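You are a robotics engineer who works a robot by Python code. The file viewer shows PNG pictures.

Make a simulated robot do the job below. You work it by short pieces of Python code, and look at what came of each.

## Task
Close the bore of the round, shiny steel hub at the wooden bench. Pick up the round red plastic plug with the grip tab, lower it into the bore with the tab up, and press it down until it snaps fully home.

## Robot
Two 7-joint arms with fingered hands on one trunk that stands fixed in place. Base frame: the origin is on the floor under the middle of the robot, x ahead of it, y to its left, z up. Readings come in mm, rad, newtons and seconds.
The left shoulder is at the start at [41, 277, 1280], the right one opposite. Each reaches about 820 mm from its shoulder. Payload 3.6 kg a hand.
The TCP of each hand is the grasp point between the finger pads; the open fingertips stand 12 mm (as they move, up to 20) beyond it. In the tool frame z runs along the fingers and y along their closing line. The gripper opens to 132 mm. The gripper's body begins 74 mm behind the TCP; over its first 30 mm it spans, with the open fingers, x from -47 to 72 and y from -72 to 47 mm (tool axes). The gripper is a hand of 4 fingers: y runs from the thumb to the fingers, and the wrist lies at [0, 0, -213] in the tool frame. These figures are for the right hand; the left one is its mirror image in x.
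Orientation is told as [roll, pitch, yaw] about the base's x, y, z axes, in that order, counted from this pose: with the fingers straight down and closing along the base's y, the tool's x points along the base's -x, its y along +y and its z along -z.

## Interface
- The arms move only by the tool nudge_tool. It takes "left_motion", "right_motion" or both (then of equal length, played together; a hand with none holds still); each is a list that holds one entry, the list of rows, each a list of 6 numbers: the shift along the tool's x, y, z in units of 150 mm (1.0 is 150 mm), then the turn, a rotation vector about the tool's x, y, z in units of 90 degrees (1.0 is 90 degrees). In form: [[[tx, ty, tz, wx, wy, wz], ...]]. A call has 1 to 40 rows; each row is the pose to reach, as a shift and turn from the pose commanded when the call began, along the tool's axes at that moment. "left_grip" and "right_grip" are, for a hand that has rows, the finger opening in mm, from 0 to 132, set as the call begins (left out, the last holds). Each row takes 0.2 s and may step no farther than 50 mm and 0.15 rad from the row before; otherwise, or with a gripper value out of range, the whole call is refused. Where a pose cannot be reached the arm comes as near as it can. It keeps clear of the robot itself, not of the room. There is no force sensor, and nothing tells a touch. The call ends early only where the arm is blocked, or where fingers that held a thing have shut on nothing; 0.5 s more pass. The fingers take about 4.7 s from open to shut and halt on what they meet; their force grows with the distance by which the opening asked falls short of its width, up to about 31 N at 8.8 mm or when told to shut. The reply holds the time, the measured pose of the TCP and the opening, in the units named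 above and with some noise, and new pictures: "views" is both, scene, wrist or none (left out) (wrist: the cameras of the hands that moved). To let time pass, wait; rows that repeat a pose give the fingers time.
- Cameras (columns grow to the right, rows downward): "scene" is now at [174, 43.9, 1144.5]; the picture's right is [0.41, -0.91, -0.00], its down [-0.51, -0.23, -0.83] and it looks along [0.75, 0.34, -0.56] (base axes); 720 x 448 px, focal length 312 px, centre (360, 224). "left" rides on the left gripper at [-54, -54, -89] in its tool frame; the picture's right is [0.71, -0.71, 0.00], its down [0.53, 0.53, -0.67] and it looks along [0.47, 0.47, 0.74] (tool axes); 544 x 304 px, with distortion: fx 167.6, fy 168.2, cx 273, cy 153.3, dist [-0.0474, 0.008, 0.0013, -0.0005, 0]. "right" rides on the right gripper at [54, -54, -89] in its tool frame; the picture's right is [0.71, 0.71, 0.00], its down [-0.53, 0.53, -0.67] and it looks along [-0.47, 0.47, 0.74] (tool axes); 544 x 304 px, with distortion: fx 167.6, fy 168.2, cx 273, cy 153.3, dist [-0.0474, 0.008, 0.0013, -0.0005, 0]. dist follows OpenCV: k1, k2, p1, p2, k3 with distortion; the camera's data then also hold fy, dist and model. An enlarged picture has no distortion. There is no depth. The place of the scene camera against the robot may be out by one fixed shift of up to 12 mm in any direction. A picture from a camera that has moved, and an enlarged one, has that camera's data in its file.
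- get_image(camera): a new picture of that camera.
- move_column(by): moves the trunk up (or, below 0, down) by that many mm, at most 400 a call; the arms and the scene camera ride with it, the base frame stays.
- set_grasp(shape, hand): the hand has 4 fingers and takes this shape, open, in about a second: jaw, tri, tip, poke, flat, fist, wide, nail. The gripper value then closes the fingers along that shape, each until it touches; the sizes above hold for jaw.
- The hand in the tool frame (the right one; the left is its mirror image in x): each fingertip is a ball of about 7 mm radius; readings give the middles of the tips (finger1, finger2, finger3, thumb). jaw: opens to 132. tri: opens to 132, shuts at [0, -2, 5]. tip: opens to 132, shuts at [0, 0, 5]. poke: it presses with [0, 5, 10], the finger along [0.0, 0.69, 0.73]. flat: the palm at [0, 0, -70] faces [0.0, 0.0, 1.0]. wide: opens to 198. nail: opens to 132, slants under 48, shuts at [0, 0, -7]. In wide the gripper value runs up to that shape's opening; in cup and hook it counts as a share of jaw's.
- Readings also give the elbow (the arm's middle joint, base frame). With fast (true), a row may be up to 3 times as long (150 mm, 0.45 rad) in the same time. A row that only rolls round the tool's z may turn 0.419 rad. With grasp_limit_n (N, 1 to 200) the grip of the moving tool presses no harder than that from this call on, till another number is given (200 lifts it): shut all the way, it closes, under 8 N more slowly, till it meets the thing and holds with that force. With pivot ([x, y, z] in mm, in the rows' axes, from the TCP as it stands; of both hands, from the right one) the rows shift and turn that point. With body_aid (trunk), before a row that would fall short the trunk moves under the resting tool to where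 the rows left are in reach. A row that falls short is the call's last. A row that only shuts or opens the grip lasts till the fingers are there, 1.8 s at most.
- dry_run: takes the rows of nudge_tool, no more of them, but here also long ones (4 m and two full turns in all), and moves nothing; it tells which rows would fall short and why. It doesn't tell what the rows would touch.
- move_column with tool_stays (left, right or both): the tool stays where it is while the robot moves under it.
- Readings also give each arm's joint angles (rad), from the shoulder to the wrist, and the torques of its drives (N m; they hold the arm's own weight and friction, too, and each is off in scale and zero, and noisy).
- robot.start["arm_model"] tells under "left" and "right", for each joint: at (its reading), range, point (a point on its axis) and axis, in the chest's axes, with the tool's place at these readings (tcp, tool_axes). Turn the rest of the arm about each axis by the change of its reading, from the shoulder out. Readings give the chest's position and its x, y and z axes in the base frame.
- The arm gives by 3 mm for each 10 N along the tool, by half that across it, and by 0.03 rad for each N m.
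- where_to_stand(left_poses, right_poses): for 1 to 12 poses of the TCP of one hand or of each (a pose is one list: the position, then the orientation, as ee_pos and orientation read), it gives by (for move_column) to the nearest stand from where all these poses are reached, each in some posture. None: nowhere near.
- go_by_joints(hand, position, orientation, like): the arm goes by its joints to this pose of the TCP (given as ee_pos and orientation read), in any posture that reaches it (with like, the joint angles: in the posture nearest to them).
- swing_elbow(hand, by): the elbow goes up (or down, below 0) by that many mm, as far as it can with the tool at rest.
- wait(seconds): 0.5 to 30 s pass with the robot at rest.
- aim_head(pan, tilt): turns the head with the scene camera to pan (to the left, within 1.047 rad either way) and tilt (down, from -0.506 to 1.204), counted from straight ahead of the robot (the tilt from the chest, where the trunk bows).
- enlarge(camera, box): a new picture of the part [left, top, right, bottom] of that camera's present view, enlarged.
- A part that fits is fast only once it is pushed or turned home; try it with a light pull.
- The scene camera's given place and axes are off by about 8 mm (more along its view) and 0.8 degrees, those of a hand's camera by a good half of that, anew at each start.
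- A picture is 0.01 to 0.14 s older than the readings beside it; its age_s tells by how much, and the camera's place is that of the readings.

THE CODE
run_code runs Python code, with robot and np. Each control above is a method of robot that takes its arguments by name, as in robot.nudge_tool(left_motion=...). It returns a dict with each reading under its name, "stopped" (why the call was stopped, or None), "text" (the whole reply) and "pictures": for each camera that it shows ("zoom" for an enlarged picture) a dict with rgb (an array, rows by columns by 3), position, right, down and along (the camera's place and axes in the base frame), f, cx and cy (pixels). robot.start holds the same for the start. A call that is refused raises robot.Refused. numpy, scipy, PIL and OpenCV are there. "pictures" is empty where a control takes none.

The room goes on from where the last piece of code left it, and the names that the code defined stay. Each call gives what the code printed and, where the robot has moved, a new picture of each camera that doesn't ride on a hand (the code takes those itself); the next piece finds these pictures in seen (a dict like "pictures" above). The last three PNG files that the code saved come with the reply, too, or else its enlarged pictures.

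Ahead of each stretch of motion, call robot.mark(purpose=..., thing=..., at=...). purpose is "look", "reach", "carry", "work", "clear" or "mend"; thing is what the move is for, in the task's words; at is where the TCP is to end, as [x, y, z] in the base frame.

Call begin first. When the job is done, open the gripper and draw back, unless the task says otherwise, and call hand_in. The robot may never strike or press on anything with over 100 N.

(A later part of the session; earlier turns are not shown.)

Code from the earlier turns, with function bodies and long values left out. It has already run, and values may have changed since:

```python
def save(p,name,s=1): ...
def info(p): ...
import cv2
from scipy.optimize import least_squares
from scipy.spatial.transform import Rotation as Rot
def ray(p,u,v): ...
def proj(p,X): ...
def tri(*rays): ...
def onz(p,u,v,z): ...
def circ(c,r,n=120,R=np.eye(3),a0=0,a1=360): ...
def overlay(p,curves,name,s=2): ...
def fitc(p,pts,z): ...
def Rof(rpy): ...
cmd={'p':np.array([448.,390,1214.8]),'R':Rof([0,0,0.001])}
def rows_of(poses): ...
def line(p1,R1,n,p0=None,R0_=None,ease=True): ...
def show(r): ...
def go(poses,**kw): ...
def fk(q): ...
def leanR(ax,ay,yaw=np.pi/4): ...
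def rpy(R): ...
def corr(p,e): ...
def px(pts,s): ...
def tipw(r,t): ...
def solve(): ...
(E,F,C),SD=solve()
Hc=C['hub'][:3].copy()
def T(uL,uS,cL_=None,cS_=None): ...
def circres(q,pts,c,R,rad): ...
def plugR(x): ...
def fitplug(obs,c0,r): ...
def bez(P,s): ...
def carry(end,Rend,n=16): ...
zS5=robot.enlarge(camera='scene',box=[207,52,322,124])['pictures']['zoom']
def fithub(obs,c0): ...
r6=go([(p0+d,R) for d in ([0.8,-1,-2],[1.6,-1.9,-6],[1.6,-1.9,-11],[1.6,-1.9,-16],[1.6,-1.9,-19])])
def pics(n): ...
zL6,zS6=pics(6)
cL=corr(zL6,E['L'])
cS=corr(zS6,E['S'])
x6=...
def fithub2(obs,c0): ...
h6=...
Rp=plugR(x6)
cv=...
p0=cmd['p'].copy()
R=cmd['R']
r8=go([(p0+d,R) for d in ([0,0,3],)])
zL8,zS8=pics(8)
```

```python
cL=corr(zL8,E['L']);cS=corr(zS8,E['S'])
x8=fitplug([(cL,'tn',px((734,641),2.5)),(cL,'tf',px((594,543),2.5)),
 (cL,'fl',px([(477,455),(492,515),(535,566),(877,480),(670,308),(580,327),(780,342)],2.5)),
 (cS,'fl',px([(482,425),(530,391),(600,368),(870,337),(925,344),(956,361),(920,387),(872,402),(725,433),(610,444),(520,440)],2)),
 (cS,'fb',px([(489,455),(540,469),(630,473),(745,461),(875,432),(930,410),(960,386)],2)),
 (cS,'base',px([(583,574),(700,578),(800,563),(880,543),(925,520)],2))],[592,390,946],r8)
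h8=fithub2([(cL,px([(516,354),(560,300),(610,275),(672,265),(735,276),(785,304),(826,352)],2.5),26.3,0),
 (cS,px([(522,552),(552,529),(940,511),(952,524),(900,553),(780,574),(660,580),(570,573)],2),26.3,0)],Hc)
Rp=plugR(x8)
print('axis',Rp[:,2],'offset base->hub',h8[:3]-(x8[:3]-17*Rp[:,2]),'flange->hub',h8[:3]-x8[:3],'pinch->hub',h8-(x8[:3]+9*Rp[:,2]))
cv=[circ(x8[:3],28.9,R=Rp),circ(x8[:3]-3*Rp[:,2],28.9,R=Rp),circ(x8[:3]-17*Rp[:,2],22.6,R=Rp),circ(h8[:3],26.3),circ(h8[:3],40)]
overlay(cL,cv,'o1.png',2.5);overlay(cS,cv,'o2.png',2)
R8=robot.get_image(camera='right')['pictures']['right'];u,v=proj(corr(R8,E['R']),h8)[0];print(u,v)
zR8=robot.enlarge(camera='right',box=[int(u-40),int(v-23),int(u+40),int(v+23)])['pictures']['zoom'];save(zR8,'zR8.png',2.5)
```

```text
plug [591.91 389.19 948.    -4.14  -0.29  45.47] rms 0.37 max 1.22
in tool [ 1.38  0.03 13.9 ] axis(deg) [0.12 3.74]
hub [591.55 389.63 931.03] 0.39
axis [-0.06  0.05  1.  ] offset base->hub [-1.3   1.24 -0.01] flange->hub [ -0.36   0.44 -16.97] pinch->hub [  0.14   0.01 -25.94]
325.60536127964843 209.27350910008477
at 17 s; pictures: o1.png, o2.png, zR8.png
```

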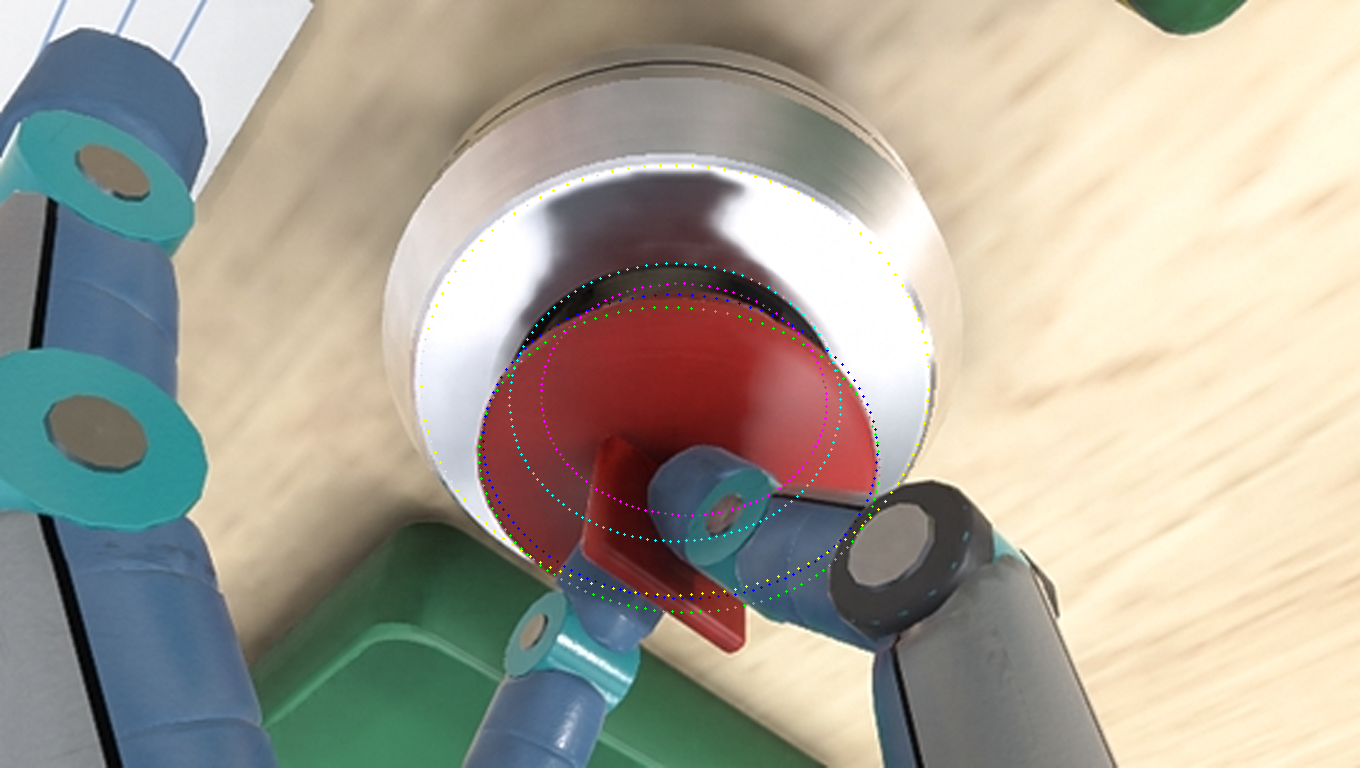

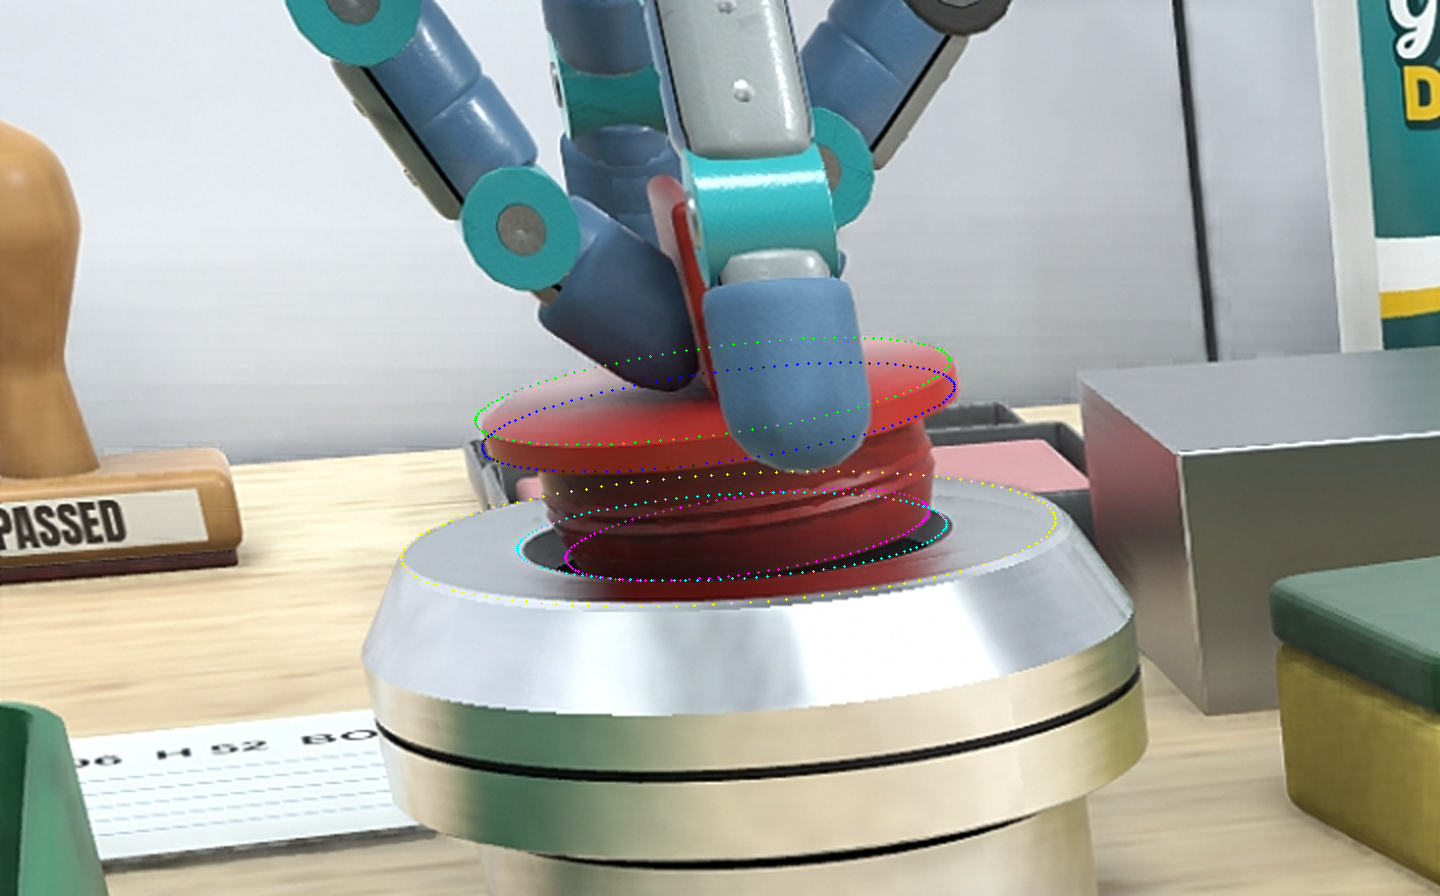

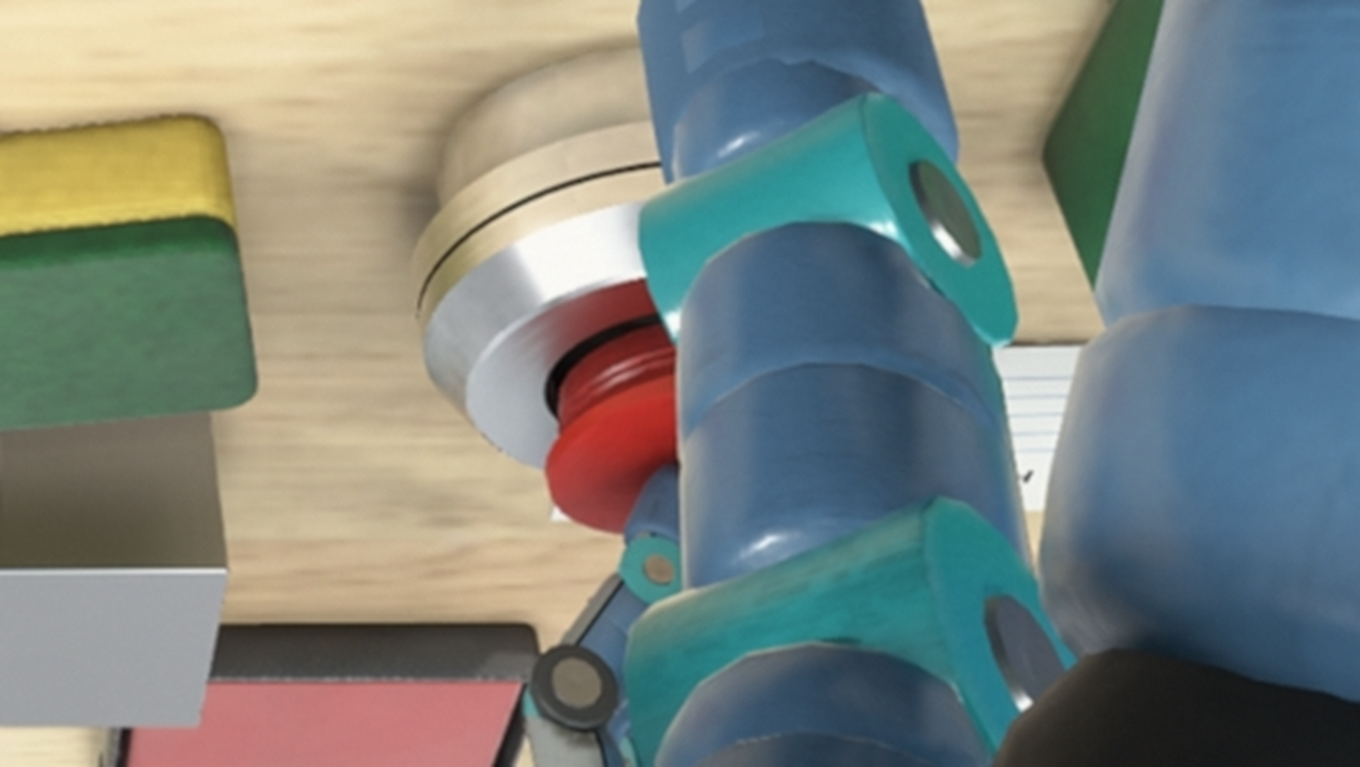

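```python
p0=cmd['p'].copy();R=cmd['R']
Rn=R@Rot.from_rotvec(np.radians([-3.9,0,0])).as_matrix()
pn=p0+5*R[:,2]-5*Rn[:,2]
robot.mark(purpose='mend',thing='red plastic plug',at=pn.tolist())
r9=go(line(pn,Rn,3))
zL9,zS9=pics(9)
```

```text
cmd [593.8 389.6 960.8]
stopped None
time_s 18.0
left_ee_pos [592.8, 390.6, 961.4]
left_orientation [0.061, 0.0, 0.79]
left_gripper_width 1.4
left_fingertips [[-76.0, 0.8, 4.0], [0.1, 5.6, 3.9], [76.0, 0.1, 3.0], [0.3, -4.6, 3.7]]
left_joint angles [1.389, 0.892, -1.225, 0.899, -1.588, 1.613, -0.496]
left_joint torques [14.3, 7.49, 2.94, -0.76, -0.13, 0.18, 0.19]
left_elbow [316.9, 435.3, 1177.9]
chest position [6.4, 0.5, 1162.6]
at 18 s; pictures: scene, zL9.png, zS9.png
```

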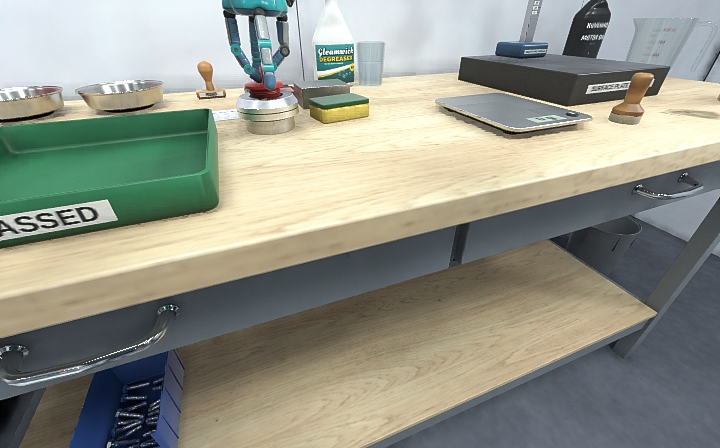

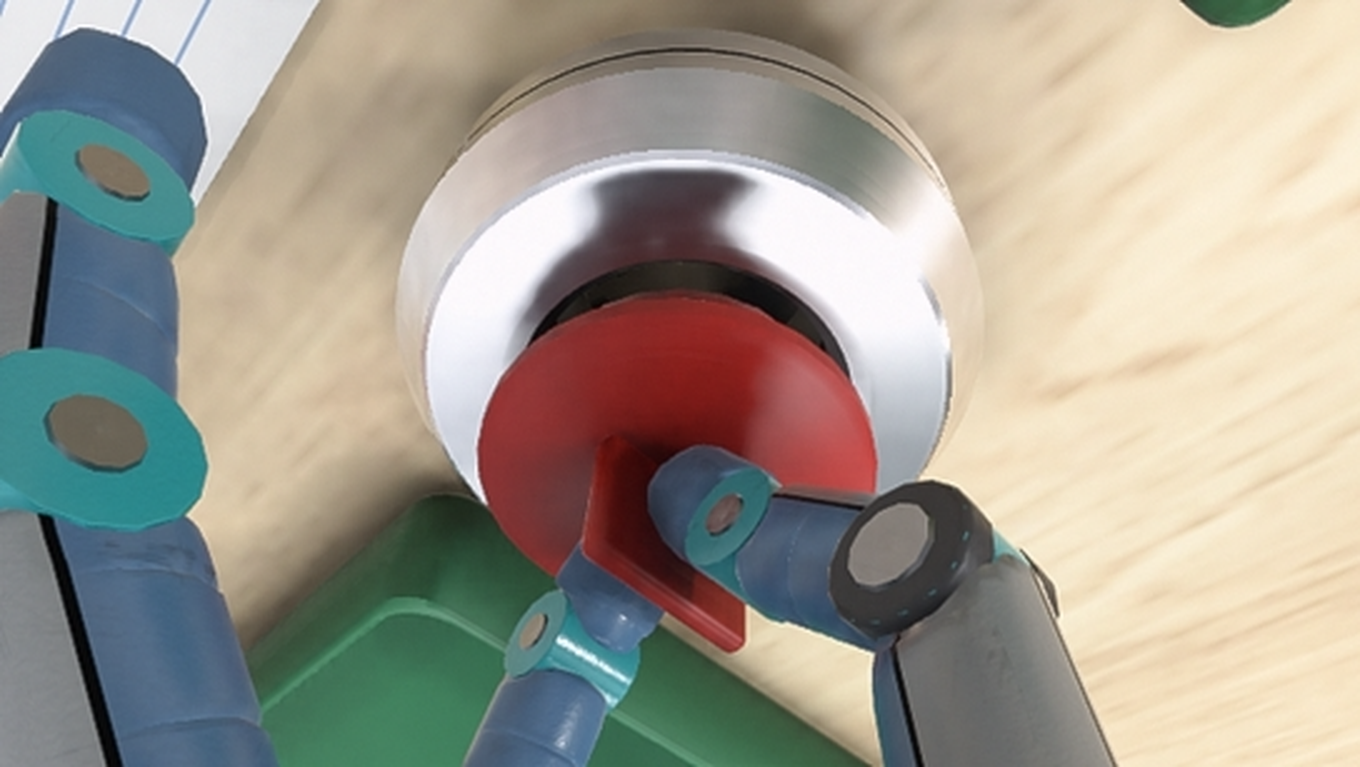

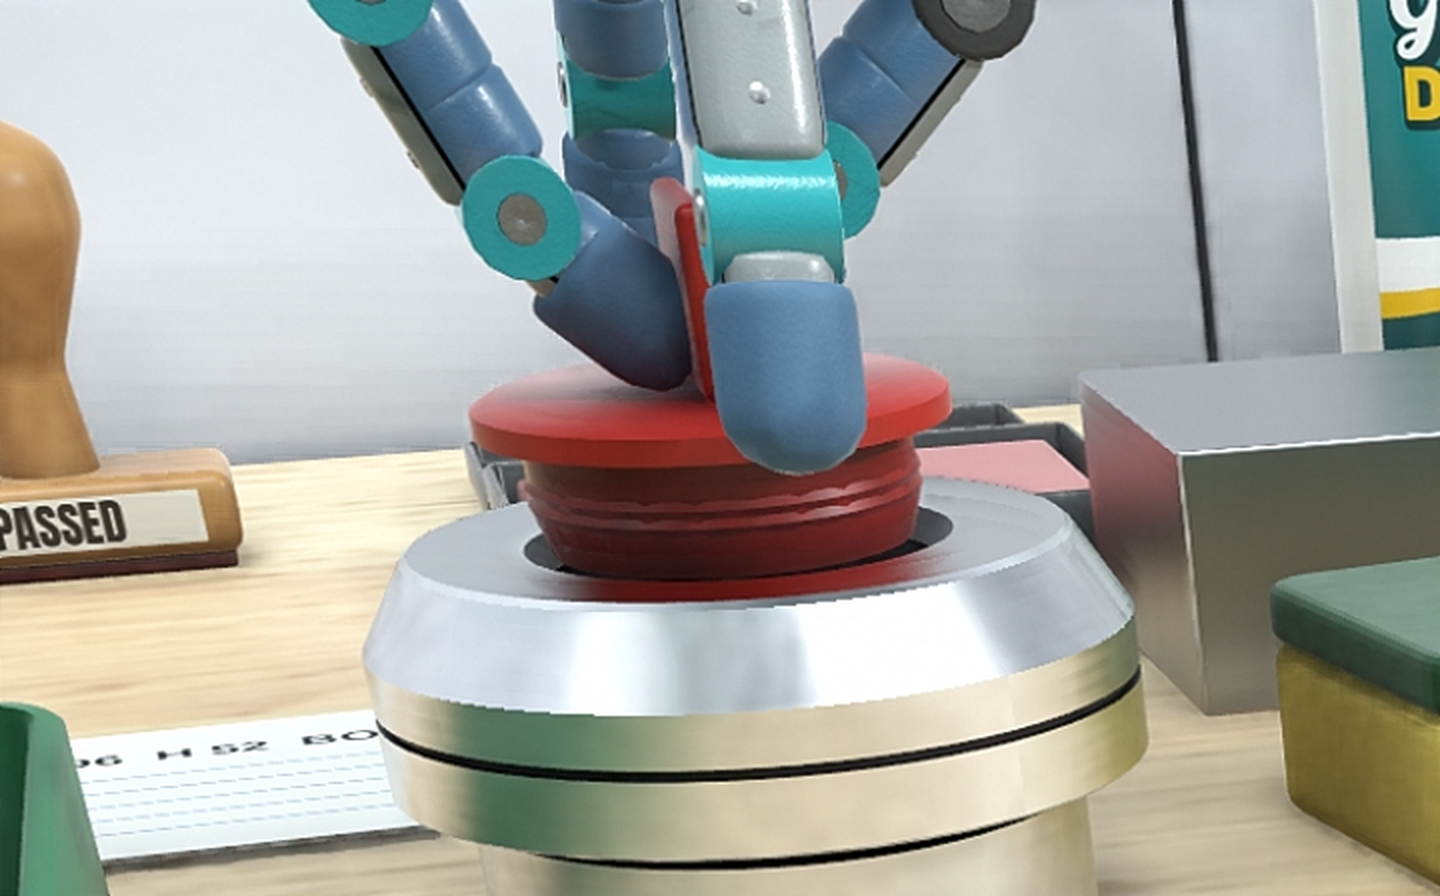

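```python
cL=corr(zL9,E['L']);cS=corr(zS9,E['S'])
x9=fitplug([(cL,'tn',px((734,641),2.5)),(cL,'tf',px((594,543),2.5)),
 (cL,'fl',px([(478,455),(493,515),(536,565),(877,480),(670,308),(580,327),(780,342)],2.5)),
 (cS,'fl',px([(468,408),(520,379),(595,363),(868,353),(920,363),(949,381),(915,403),(868,414),(720,436),(610,439),(520,430)],2)),
 (cS,'fb',px([(473,438),(525,458),(620,467),(740,462),(865,446),(920,428),(951,408)],2)),
 (cS,'base',px([(560,562),(610,575),(700,578),(800,570),(870,555),(912,536)],2))],[592,390,946],r9)
h9=fithub2([(cL,px([(530,341),(570,295),(620,269),(682,260),(745,272),(800,304),(848,372)],2.5),26.3,0),
 (cS,px([(523,552),(537,536),(925,507),(953,524),(900,553),(780,574),(660,580),(570,573)],2),26.3,0)],Hc)
Rp=plugR(x9)
print('axis',Rp[:,2],'offset base->hub',h9[:3]-(x9[:3]-17*Rp[:,2]),'flange->hub',h9[:3]-x9[:3])
```

```text
plug [591.39 390.26 947.71  -0.29  -0.47  45.09] rms 0.37 max 1.39
in tool [ 1.23 -0.08 13.71] axis(deg) [0.47 3.79]
hub [591.45 389.68 931.07] 0.46
axis [-0.01 -0.    1.  ] offset base->hub [-0.1  -0.61  0.36] flange->hub [  0.06  -0.58 -16.64]
at 18 s; pictures: none, as the robot has not moved
```

```python
p0=cmd['p'].copy();R=cmd['R']
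robot.mark(purpose='carry',thing='red plastic plug',at=(p0+[0,-0.3,-7]).tolist())
r10=go([(p0+d,R) for d in ([0,-0.3,-1.5],[0,-0.3,-3.5],[0,-0.3,-6])])
zL10,zS10=pics(10)
```

```text
cmd [593.8 389.3 954.8]
stopped None
time_s 18.9
left_ee_pos [592.4, 389.8, 956.7]
left_orientation [0.061, -0.002, 0.79]
left_gripper_width 1.6
left_fingertips [[-76.0, 0.8, 4.0], [0.1, 5.6, 3.9], [76.0, 0.1, 3.0], [0.3, -4.6, 3.7]]
left_joint angles [1.381, 0.892, -1.225, 0.904, -1.592, 1.604, -0.492]
left_joint torques [12.94, 8.1, 2.46, -0.18, -0.01, 0.37, 0.22]
left_elbow [315.6, 433.8, 1179.6]
chest position [6.6, 0.3, 1162.6]
at 19 s; pictures: scene, zL10.png, zS10.png
```

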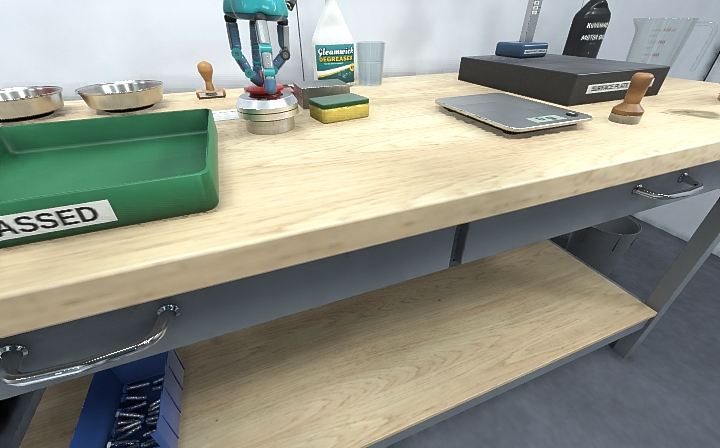

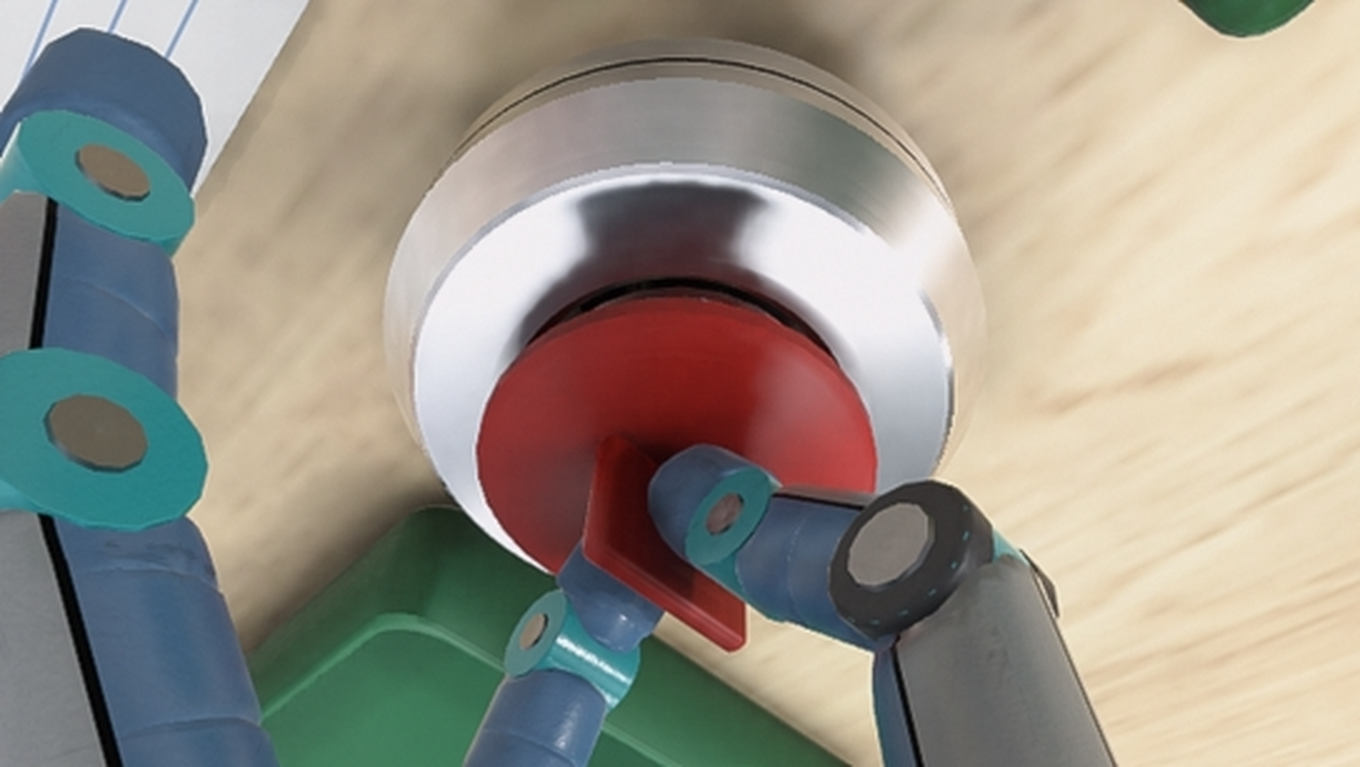

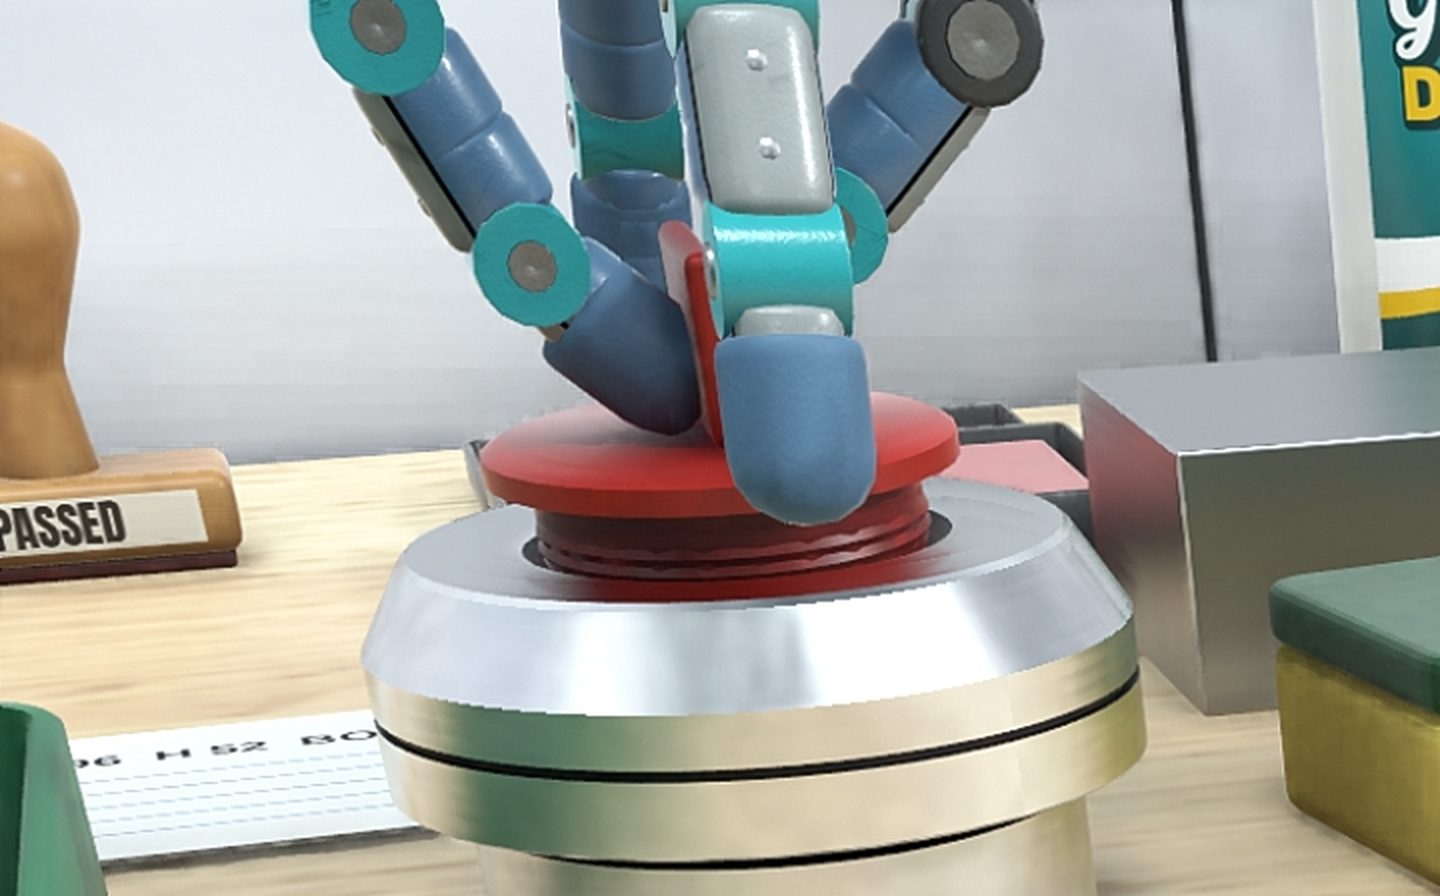

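```python
p0=cmd['p'].copy();R=cmd['R']
robot.mark(purpose='work',thing='red plastic plug',at=[592.4,389.8,947])
r11=go([(p0+[0,0,-d],R) for d in (2.5,5,7.5,10,12,14)])
zL11,zS11=pics(11)
def force(r,ref):
    q=np.array(r['left_joint angles']);J=np.zeros((3,7));p,_,_=fk(q)
    for i in range(7):
        dq=q.copy();dq[i]+=1e-4;J[:,i]=(fk(dq)[0]-p)/1e-4/1000
    dt=np.array(r['left_joint torques'])-np.array(ref)
    W=np.diag(1/np.array([.7,.7,.3,.3,.15,.15,.1]))
    return -np.linalg.lstsq(W@J.T,W@dt,rcond=None)[0]
ref=np.mean([r['left_joint torques'] for r in (r8,r9,r10)],0);print('force on hand',force(r11,ref))
```

```text
cmd [593.8 389.3 940.8]
stopped None
time_s 20.3
left_ee_pos [593.9, 390.1, 948.2]
left_orientation [0.058, -0.005, 0.793]
left_gripper_width 1.3
left_fingertips [[-76.0, 0.8, 4.0], [0.1, 5.6, 3.9], [76.0, 0.1, 3.0], [0.3, -4.6, 3.7]]
left_joint angles [1.367, 0.885, -1.227, 0.901, -1.597, 1.583, -0.492]
left_joint torques [8.84, 5.52, 0.87, -0.42, 0.29, 0.96, 0.2]
left_elbow [317.1, 435.4, 1173.8]
chest position [5.5, -0.1, 1161.2]
force on hand [3.51 0.39 7.5 ]
at 20 s; pictures: scene, zL11.png, zS11.png
```

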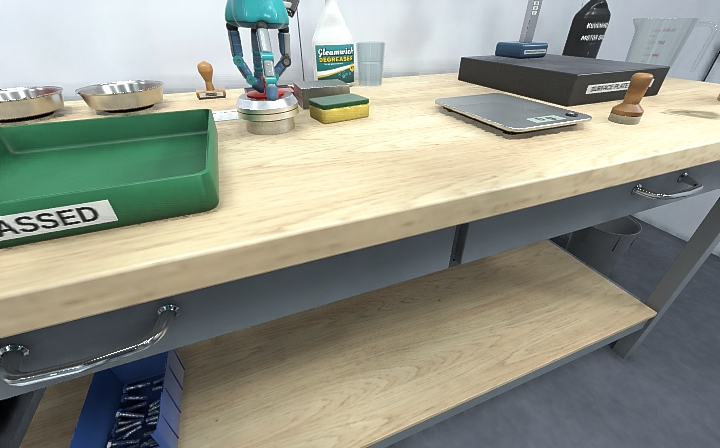

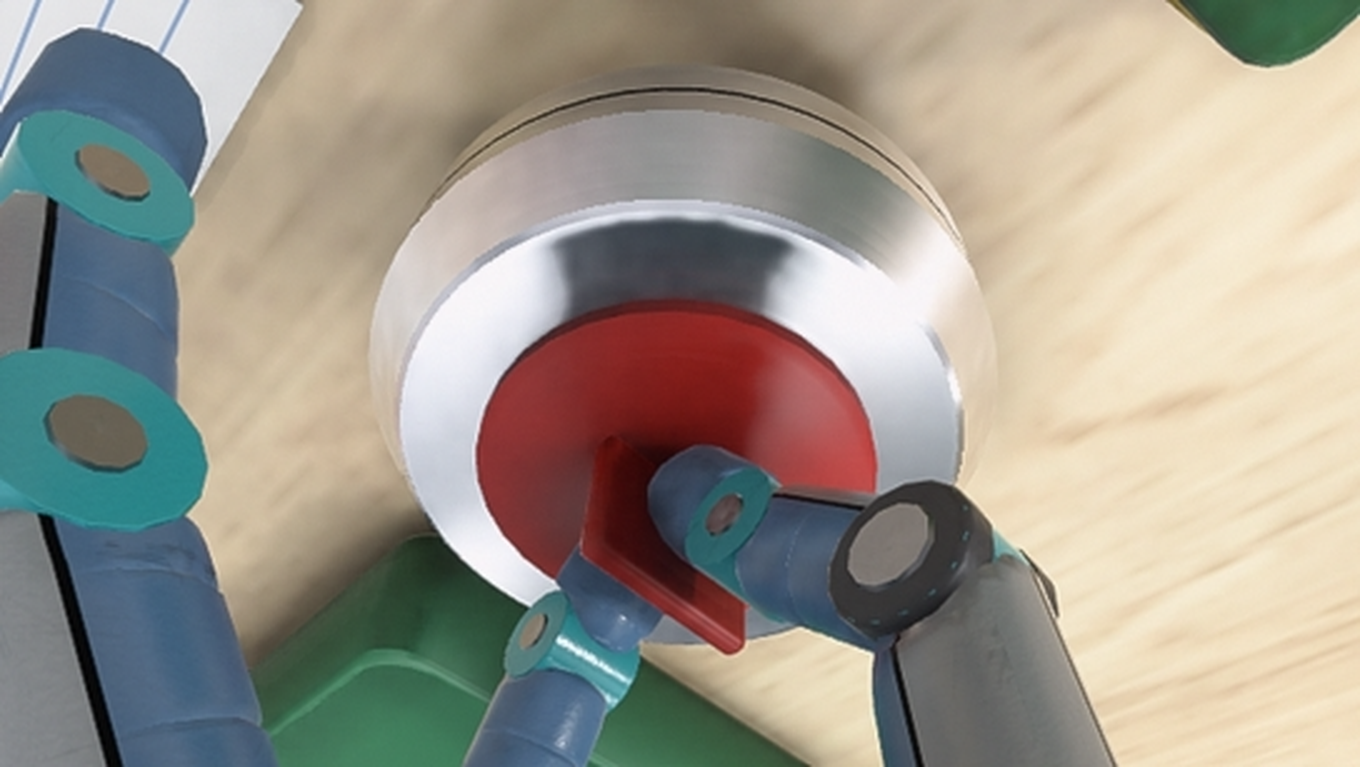

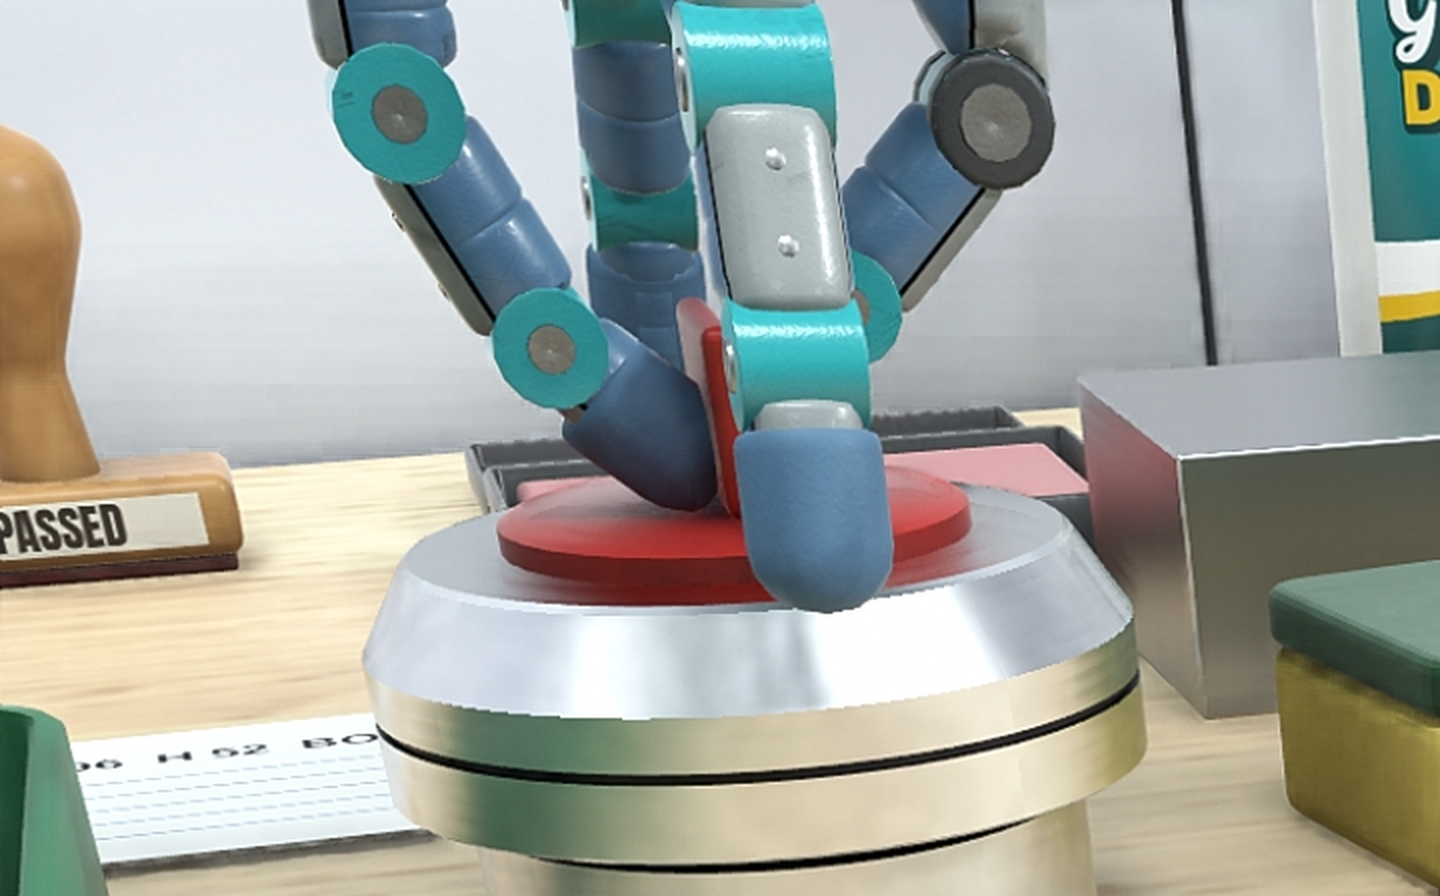

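```python
zS11b=robot.enlarge(camera='scene',box=[232,78,302,122])['pictures']['zoom'];save(zS11b,'zS11b.png',2)
cL=corr(zL11,E['L']);cS=corr(zS11,E['S'])
x11=fitplug([(cL,'tn',px((733,643),2.5)),(cL,'tf',px((593,544),2.5)),
 (cL,'fl',px([(476,455),(492,517),(536,568),(877,480),(670,311),(580,329),(780,340)],2.5)),
 (cS,'fl',px([(497,524),(545,494),(612,478),(888,464),(940,474),(969,497),(935,523),(895,534),(740,557),(640,560),(550,551)],2)),
 (cS,'fb',px([(501,553),(550,575),(640,584),(745,581),(895,561),(945,544),(972,522)],2))],[592,390,934],r11)
# hub's top edge as seen in the same pictures
def hubshift(a,b,box):
    x0,y0,x1,y1=box
    A=cv2.cvtColor(a['rgb'],cv2.COLOR_RGB2GRAY)[y0:y1,x0:x1].astype(np.float32);B=cv2.cvtColor(b['rgb'],cv2.COLOR_RGB2GRAY)[y0:y1,x0:x1].astype(np.float32)
    W=np.eye(2,3,dtype=np.float32);cv2.findTransformECC(A,B,W,cv2.MOTION_TRANSLATION);return W[:,2]
sh=hubshift(zS5,zS11,(170,330,590,445));print('shift',sh)
hubpts=px([(522,553),(570,524),(680,502),(800,495),(900,504),(953,525),(900,554),(780,575),(660,581),(570,574)],2)
h11=fithub2([(cS,hubpts+sh,26.3,0),(cL,px([(403,420),(440,305),(540,236),(675,210),(800,233),(900,305),(957,425),(440,535),(520,602)],2.5),40.3,0)],Hc)
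print('flange top above hub',x11[:3]-h11)
cv=[circ(h11+[0,0,3],28.9),circ(h11,28.9),circ(h11,40.3)]
overlay(cL,cv,'o1.png',2.5);overlay(cS,cv,'o2.png',2)
```

```text
plug [591.42 389.16 934.77  -0.31  -0.39  45.25] rms 0.37 max 0.92
in tool [ 2.48  0.32 13.46] axis(deg) [0.1  3.63]
shift [-0.12  1.5 ]
hub [591.   389.33 931.12] 0.44
flange top above hub [ 0.42 -0.17  3.65]
at 20 s; pictures: zS11b.png, o1.png, o2.png
```

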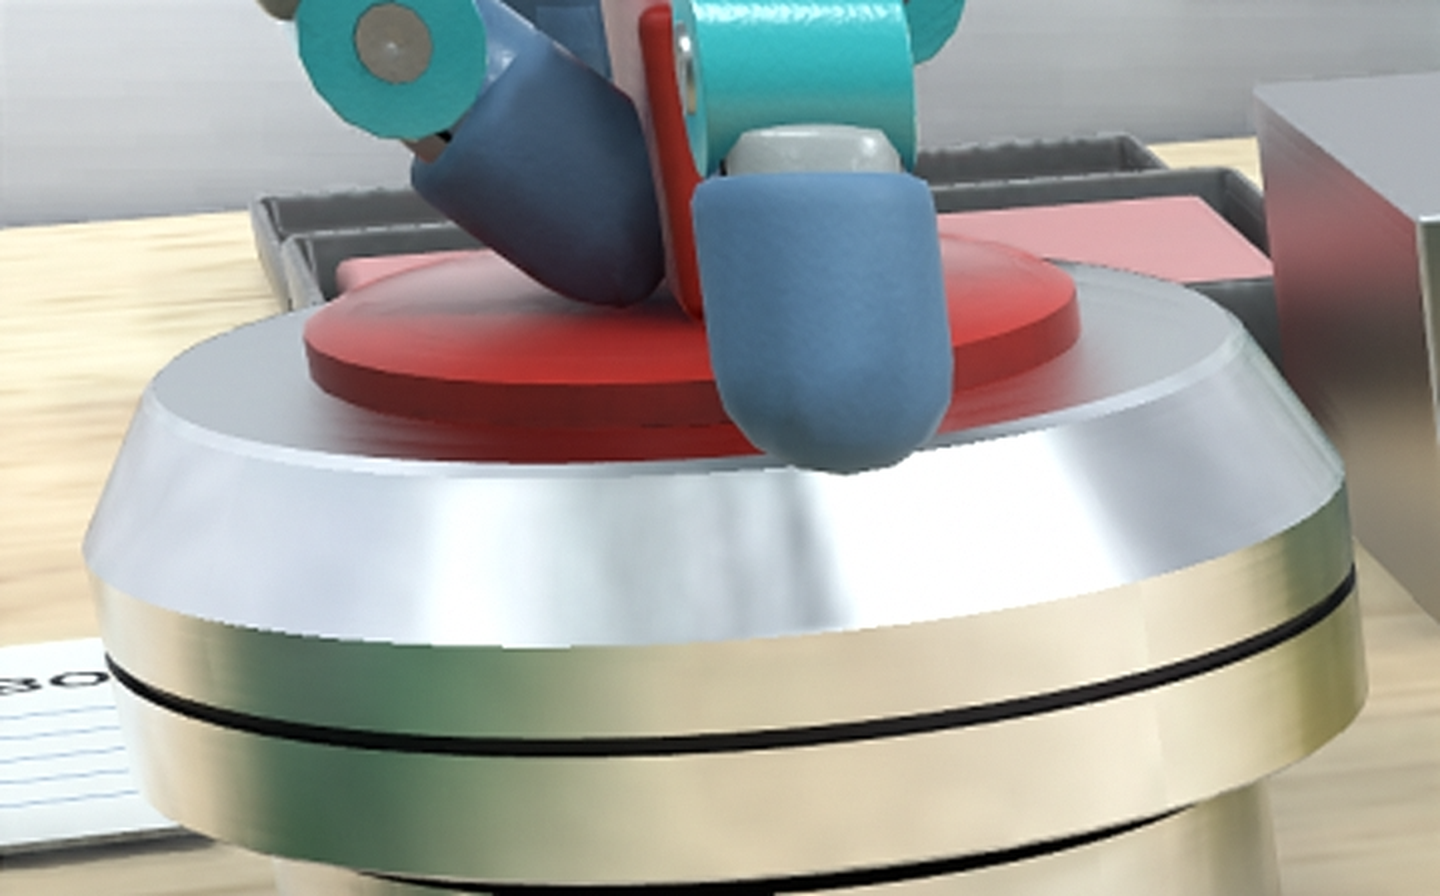

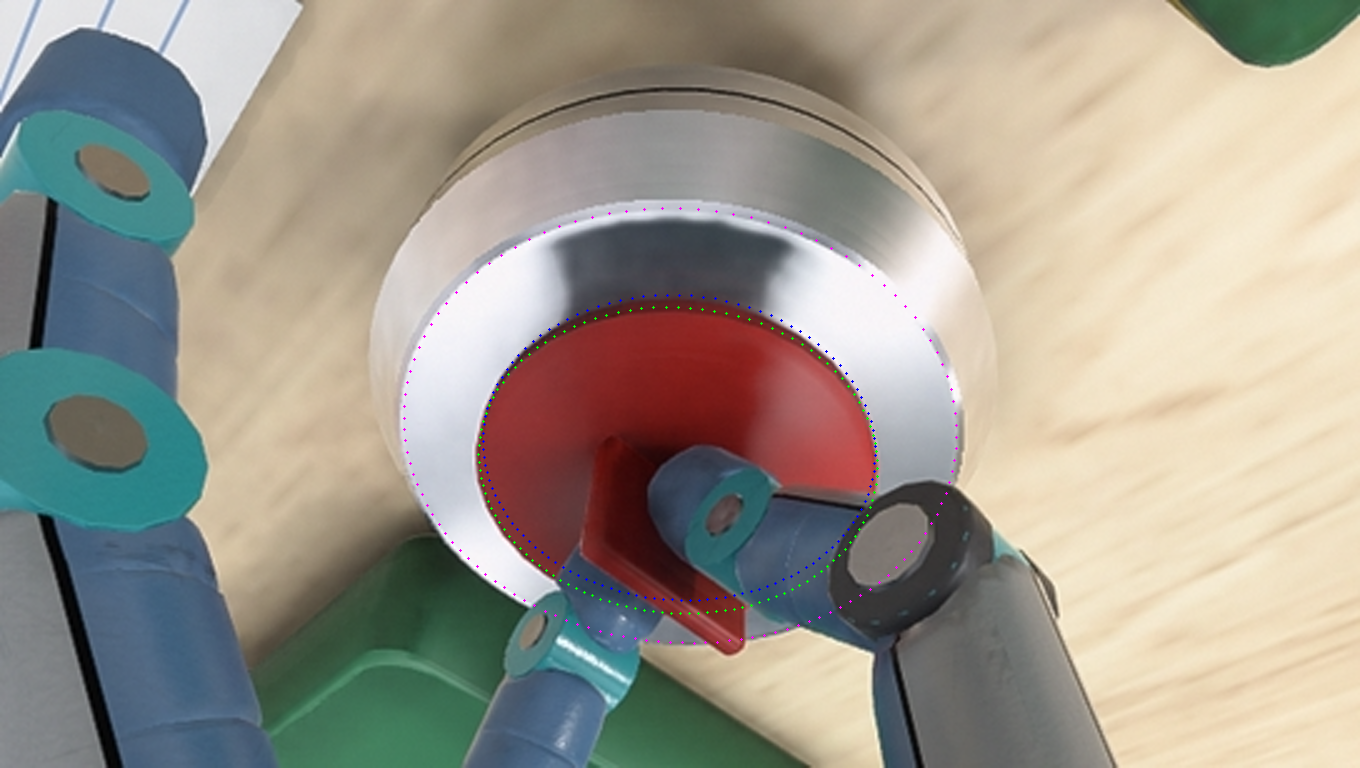

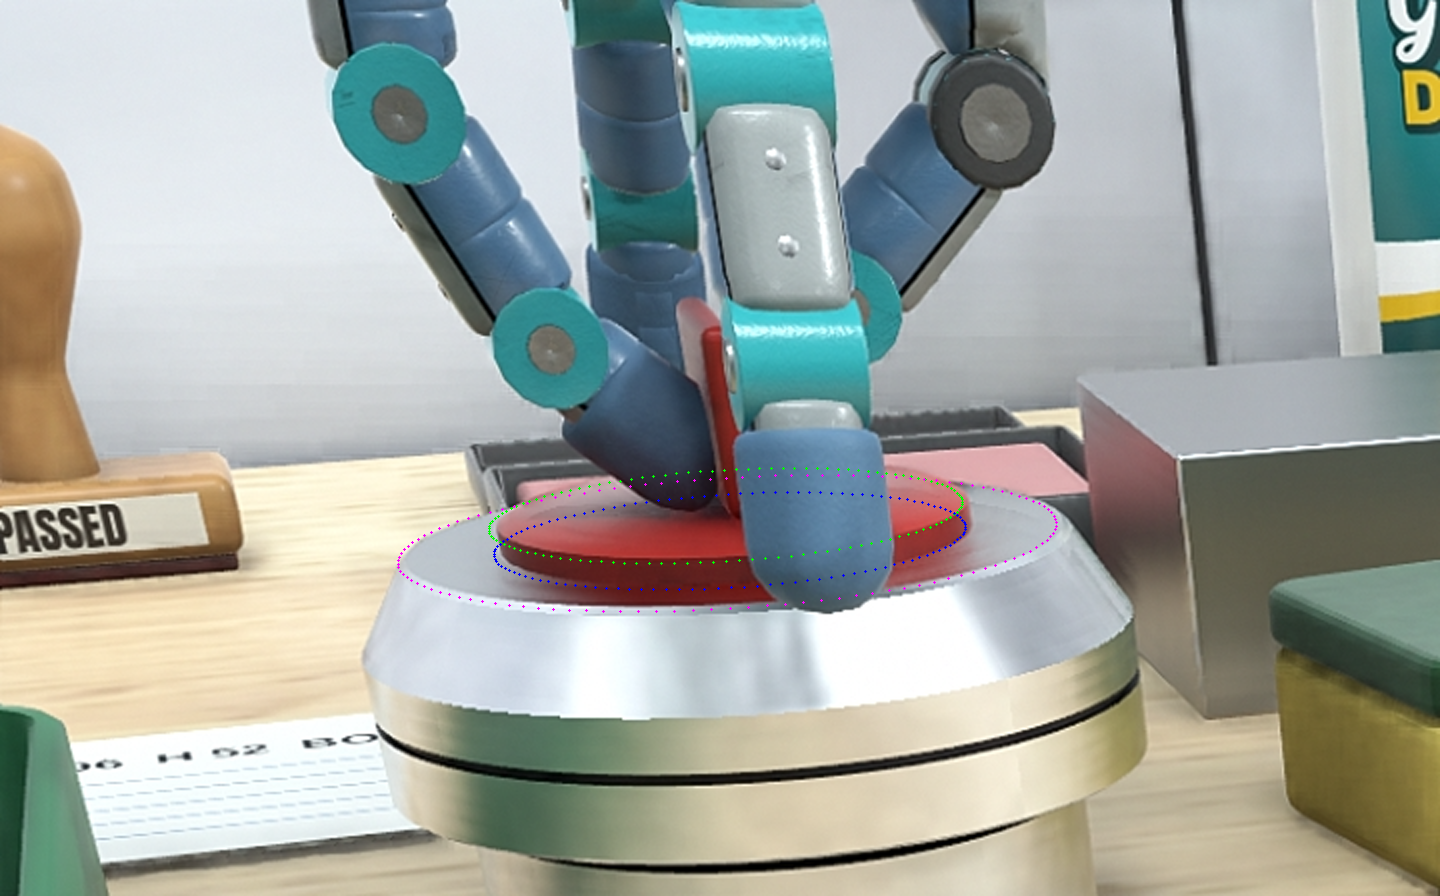

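```python
p0=cmd['p'].copy();R=cmd['R']
robot.mark(purpose='work',thing='red plastic plug',at=[593,390,946.5])
r12=go([(p0+[0,0,-d],R) for d in (2,4,6,8)])
zL12,zS12=pics(12);print('force on hand',force(r12,ref))
zS12b=robot.enlarge(camera='scene',box=[232,78,302,122])['pictures']['zoom'];save(zS12b,'zS12b.png',2)
def rel(a,b):
    h=hubshift(a,b,(30,300,700,440));l=hubshift(a,b,(140,160,300,215));r=hubshift(a,b,(490,135,555,195))
    k=585/a['f']*0.88
    print('hub px',h,'plug rel hub mm (right,down): left edge',(l-h)*k,'right edge',(r-h)*k)
rel(zS11b,zS12b)
```

```text
cmd [593.8 389.3 932.8]
stopped None
time_s 21.2
left_ee_pos [594.0, 389.9, 947.8]
left_orientation [0.052, -0.01, 0.795]
left_gripper_width 1.7
left_fingertips [[-76.0, 0.8, 4.0], [0.1, 5.6, 3.9], [76.0, 0.1, 3.0], [0.6, -3.9, 2.7]]
left_joint angles [1.365, 0.883, -1.225, 0.897, -1.599, 1.576, -0.494]
left_joint torques [2.72, 2.24, -1.51, 0.64, 0.78, 0.1, 0.25]
left_elbow [315.7, 436.1, 1169.2]
chest position [4.3, -0.7, 1161.9]
force on hand [ 0.54  3.14 20.97]
hub px [3.91 5.09] plug rel hub mm (right,down): left edge [0.12 0.16] right edge [-0.12  0.19]
at 21 s; pictures: scene, zL12.png, zS12.png, zS12b.png
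```

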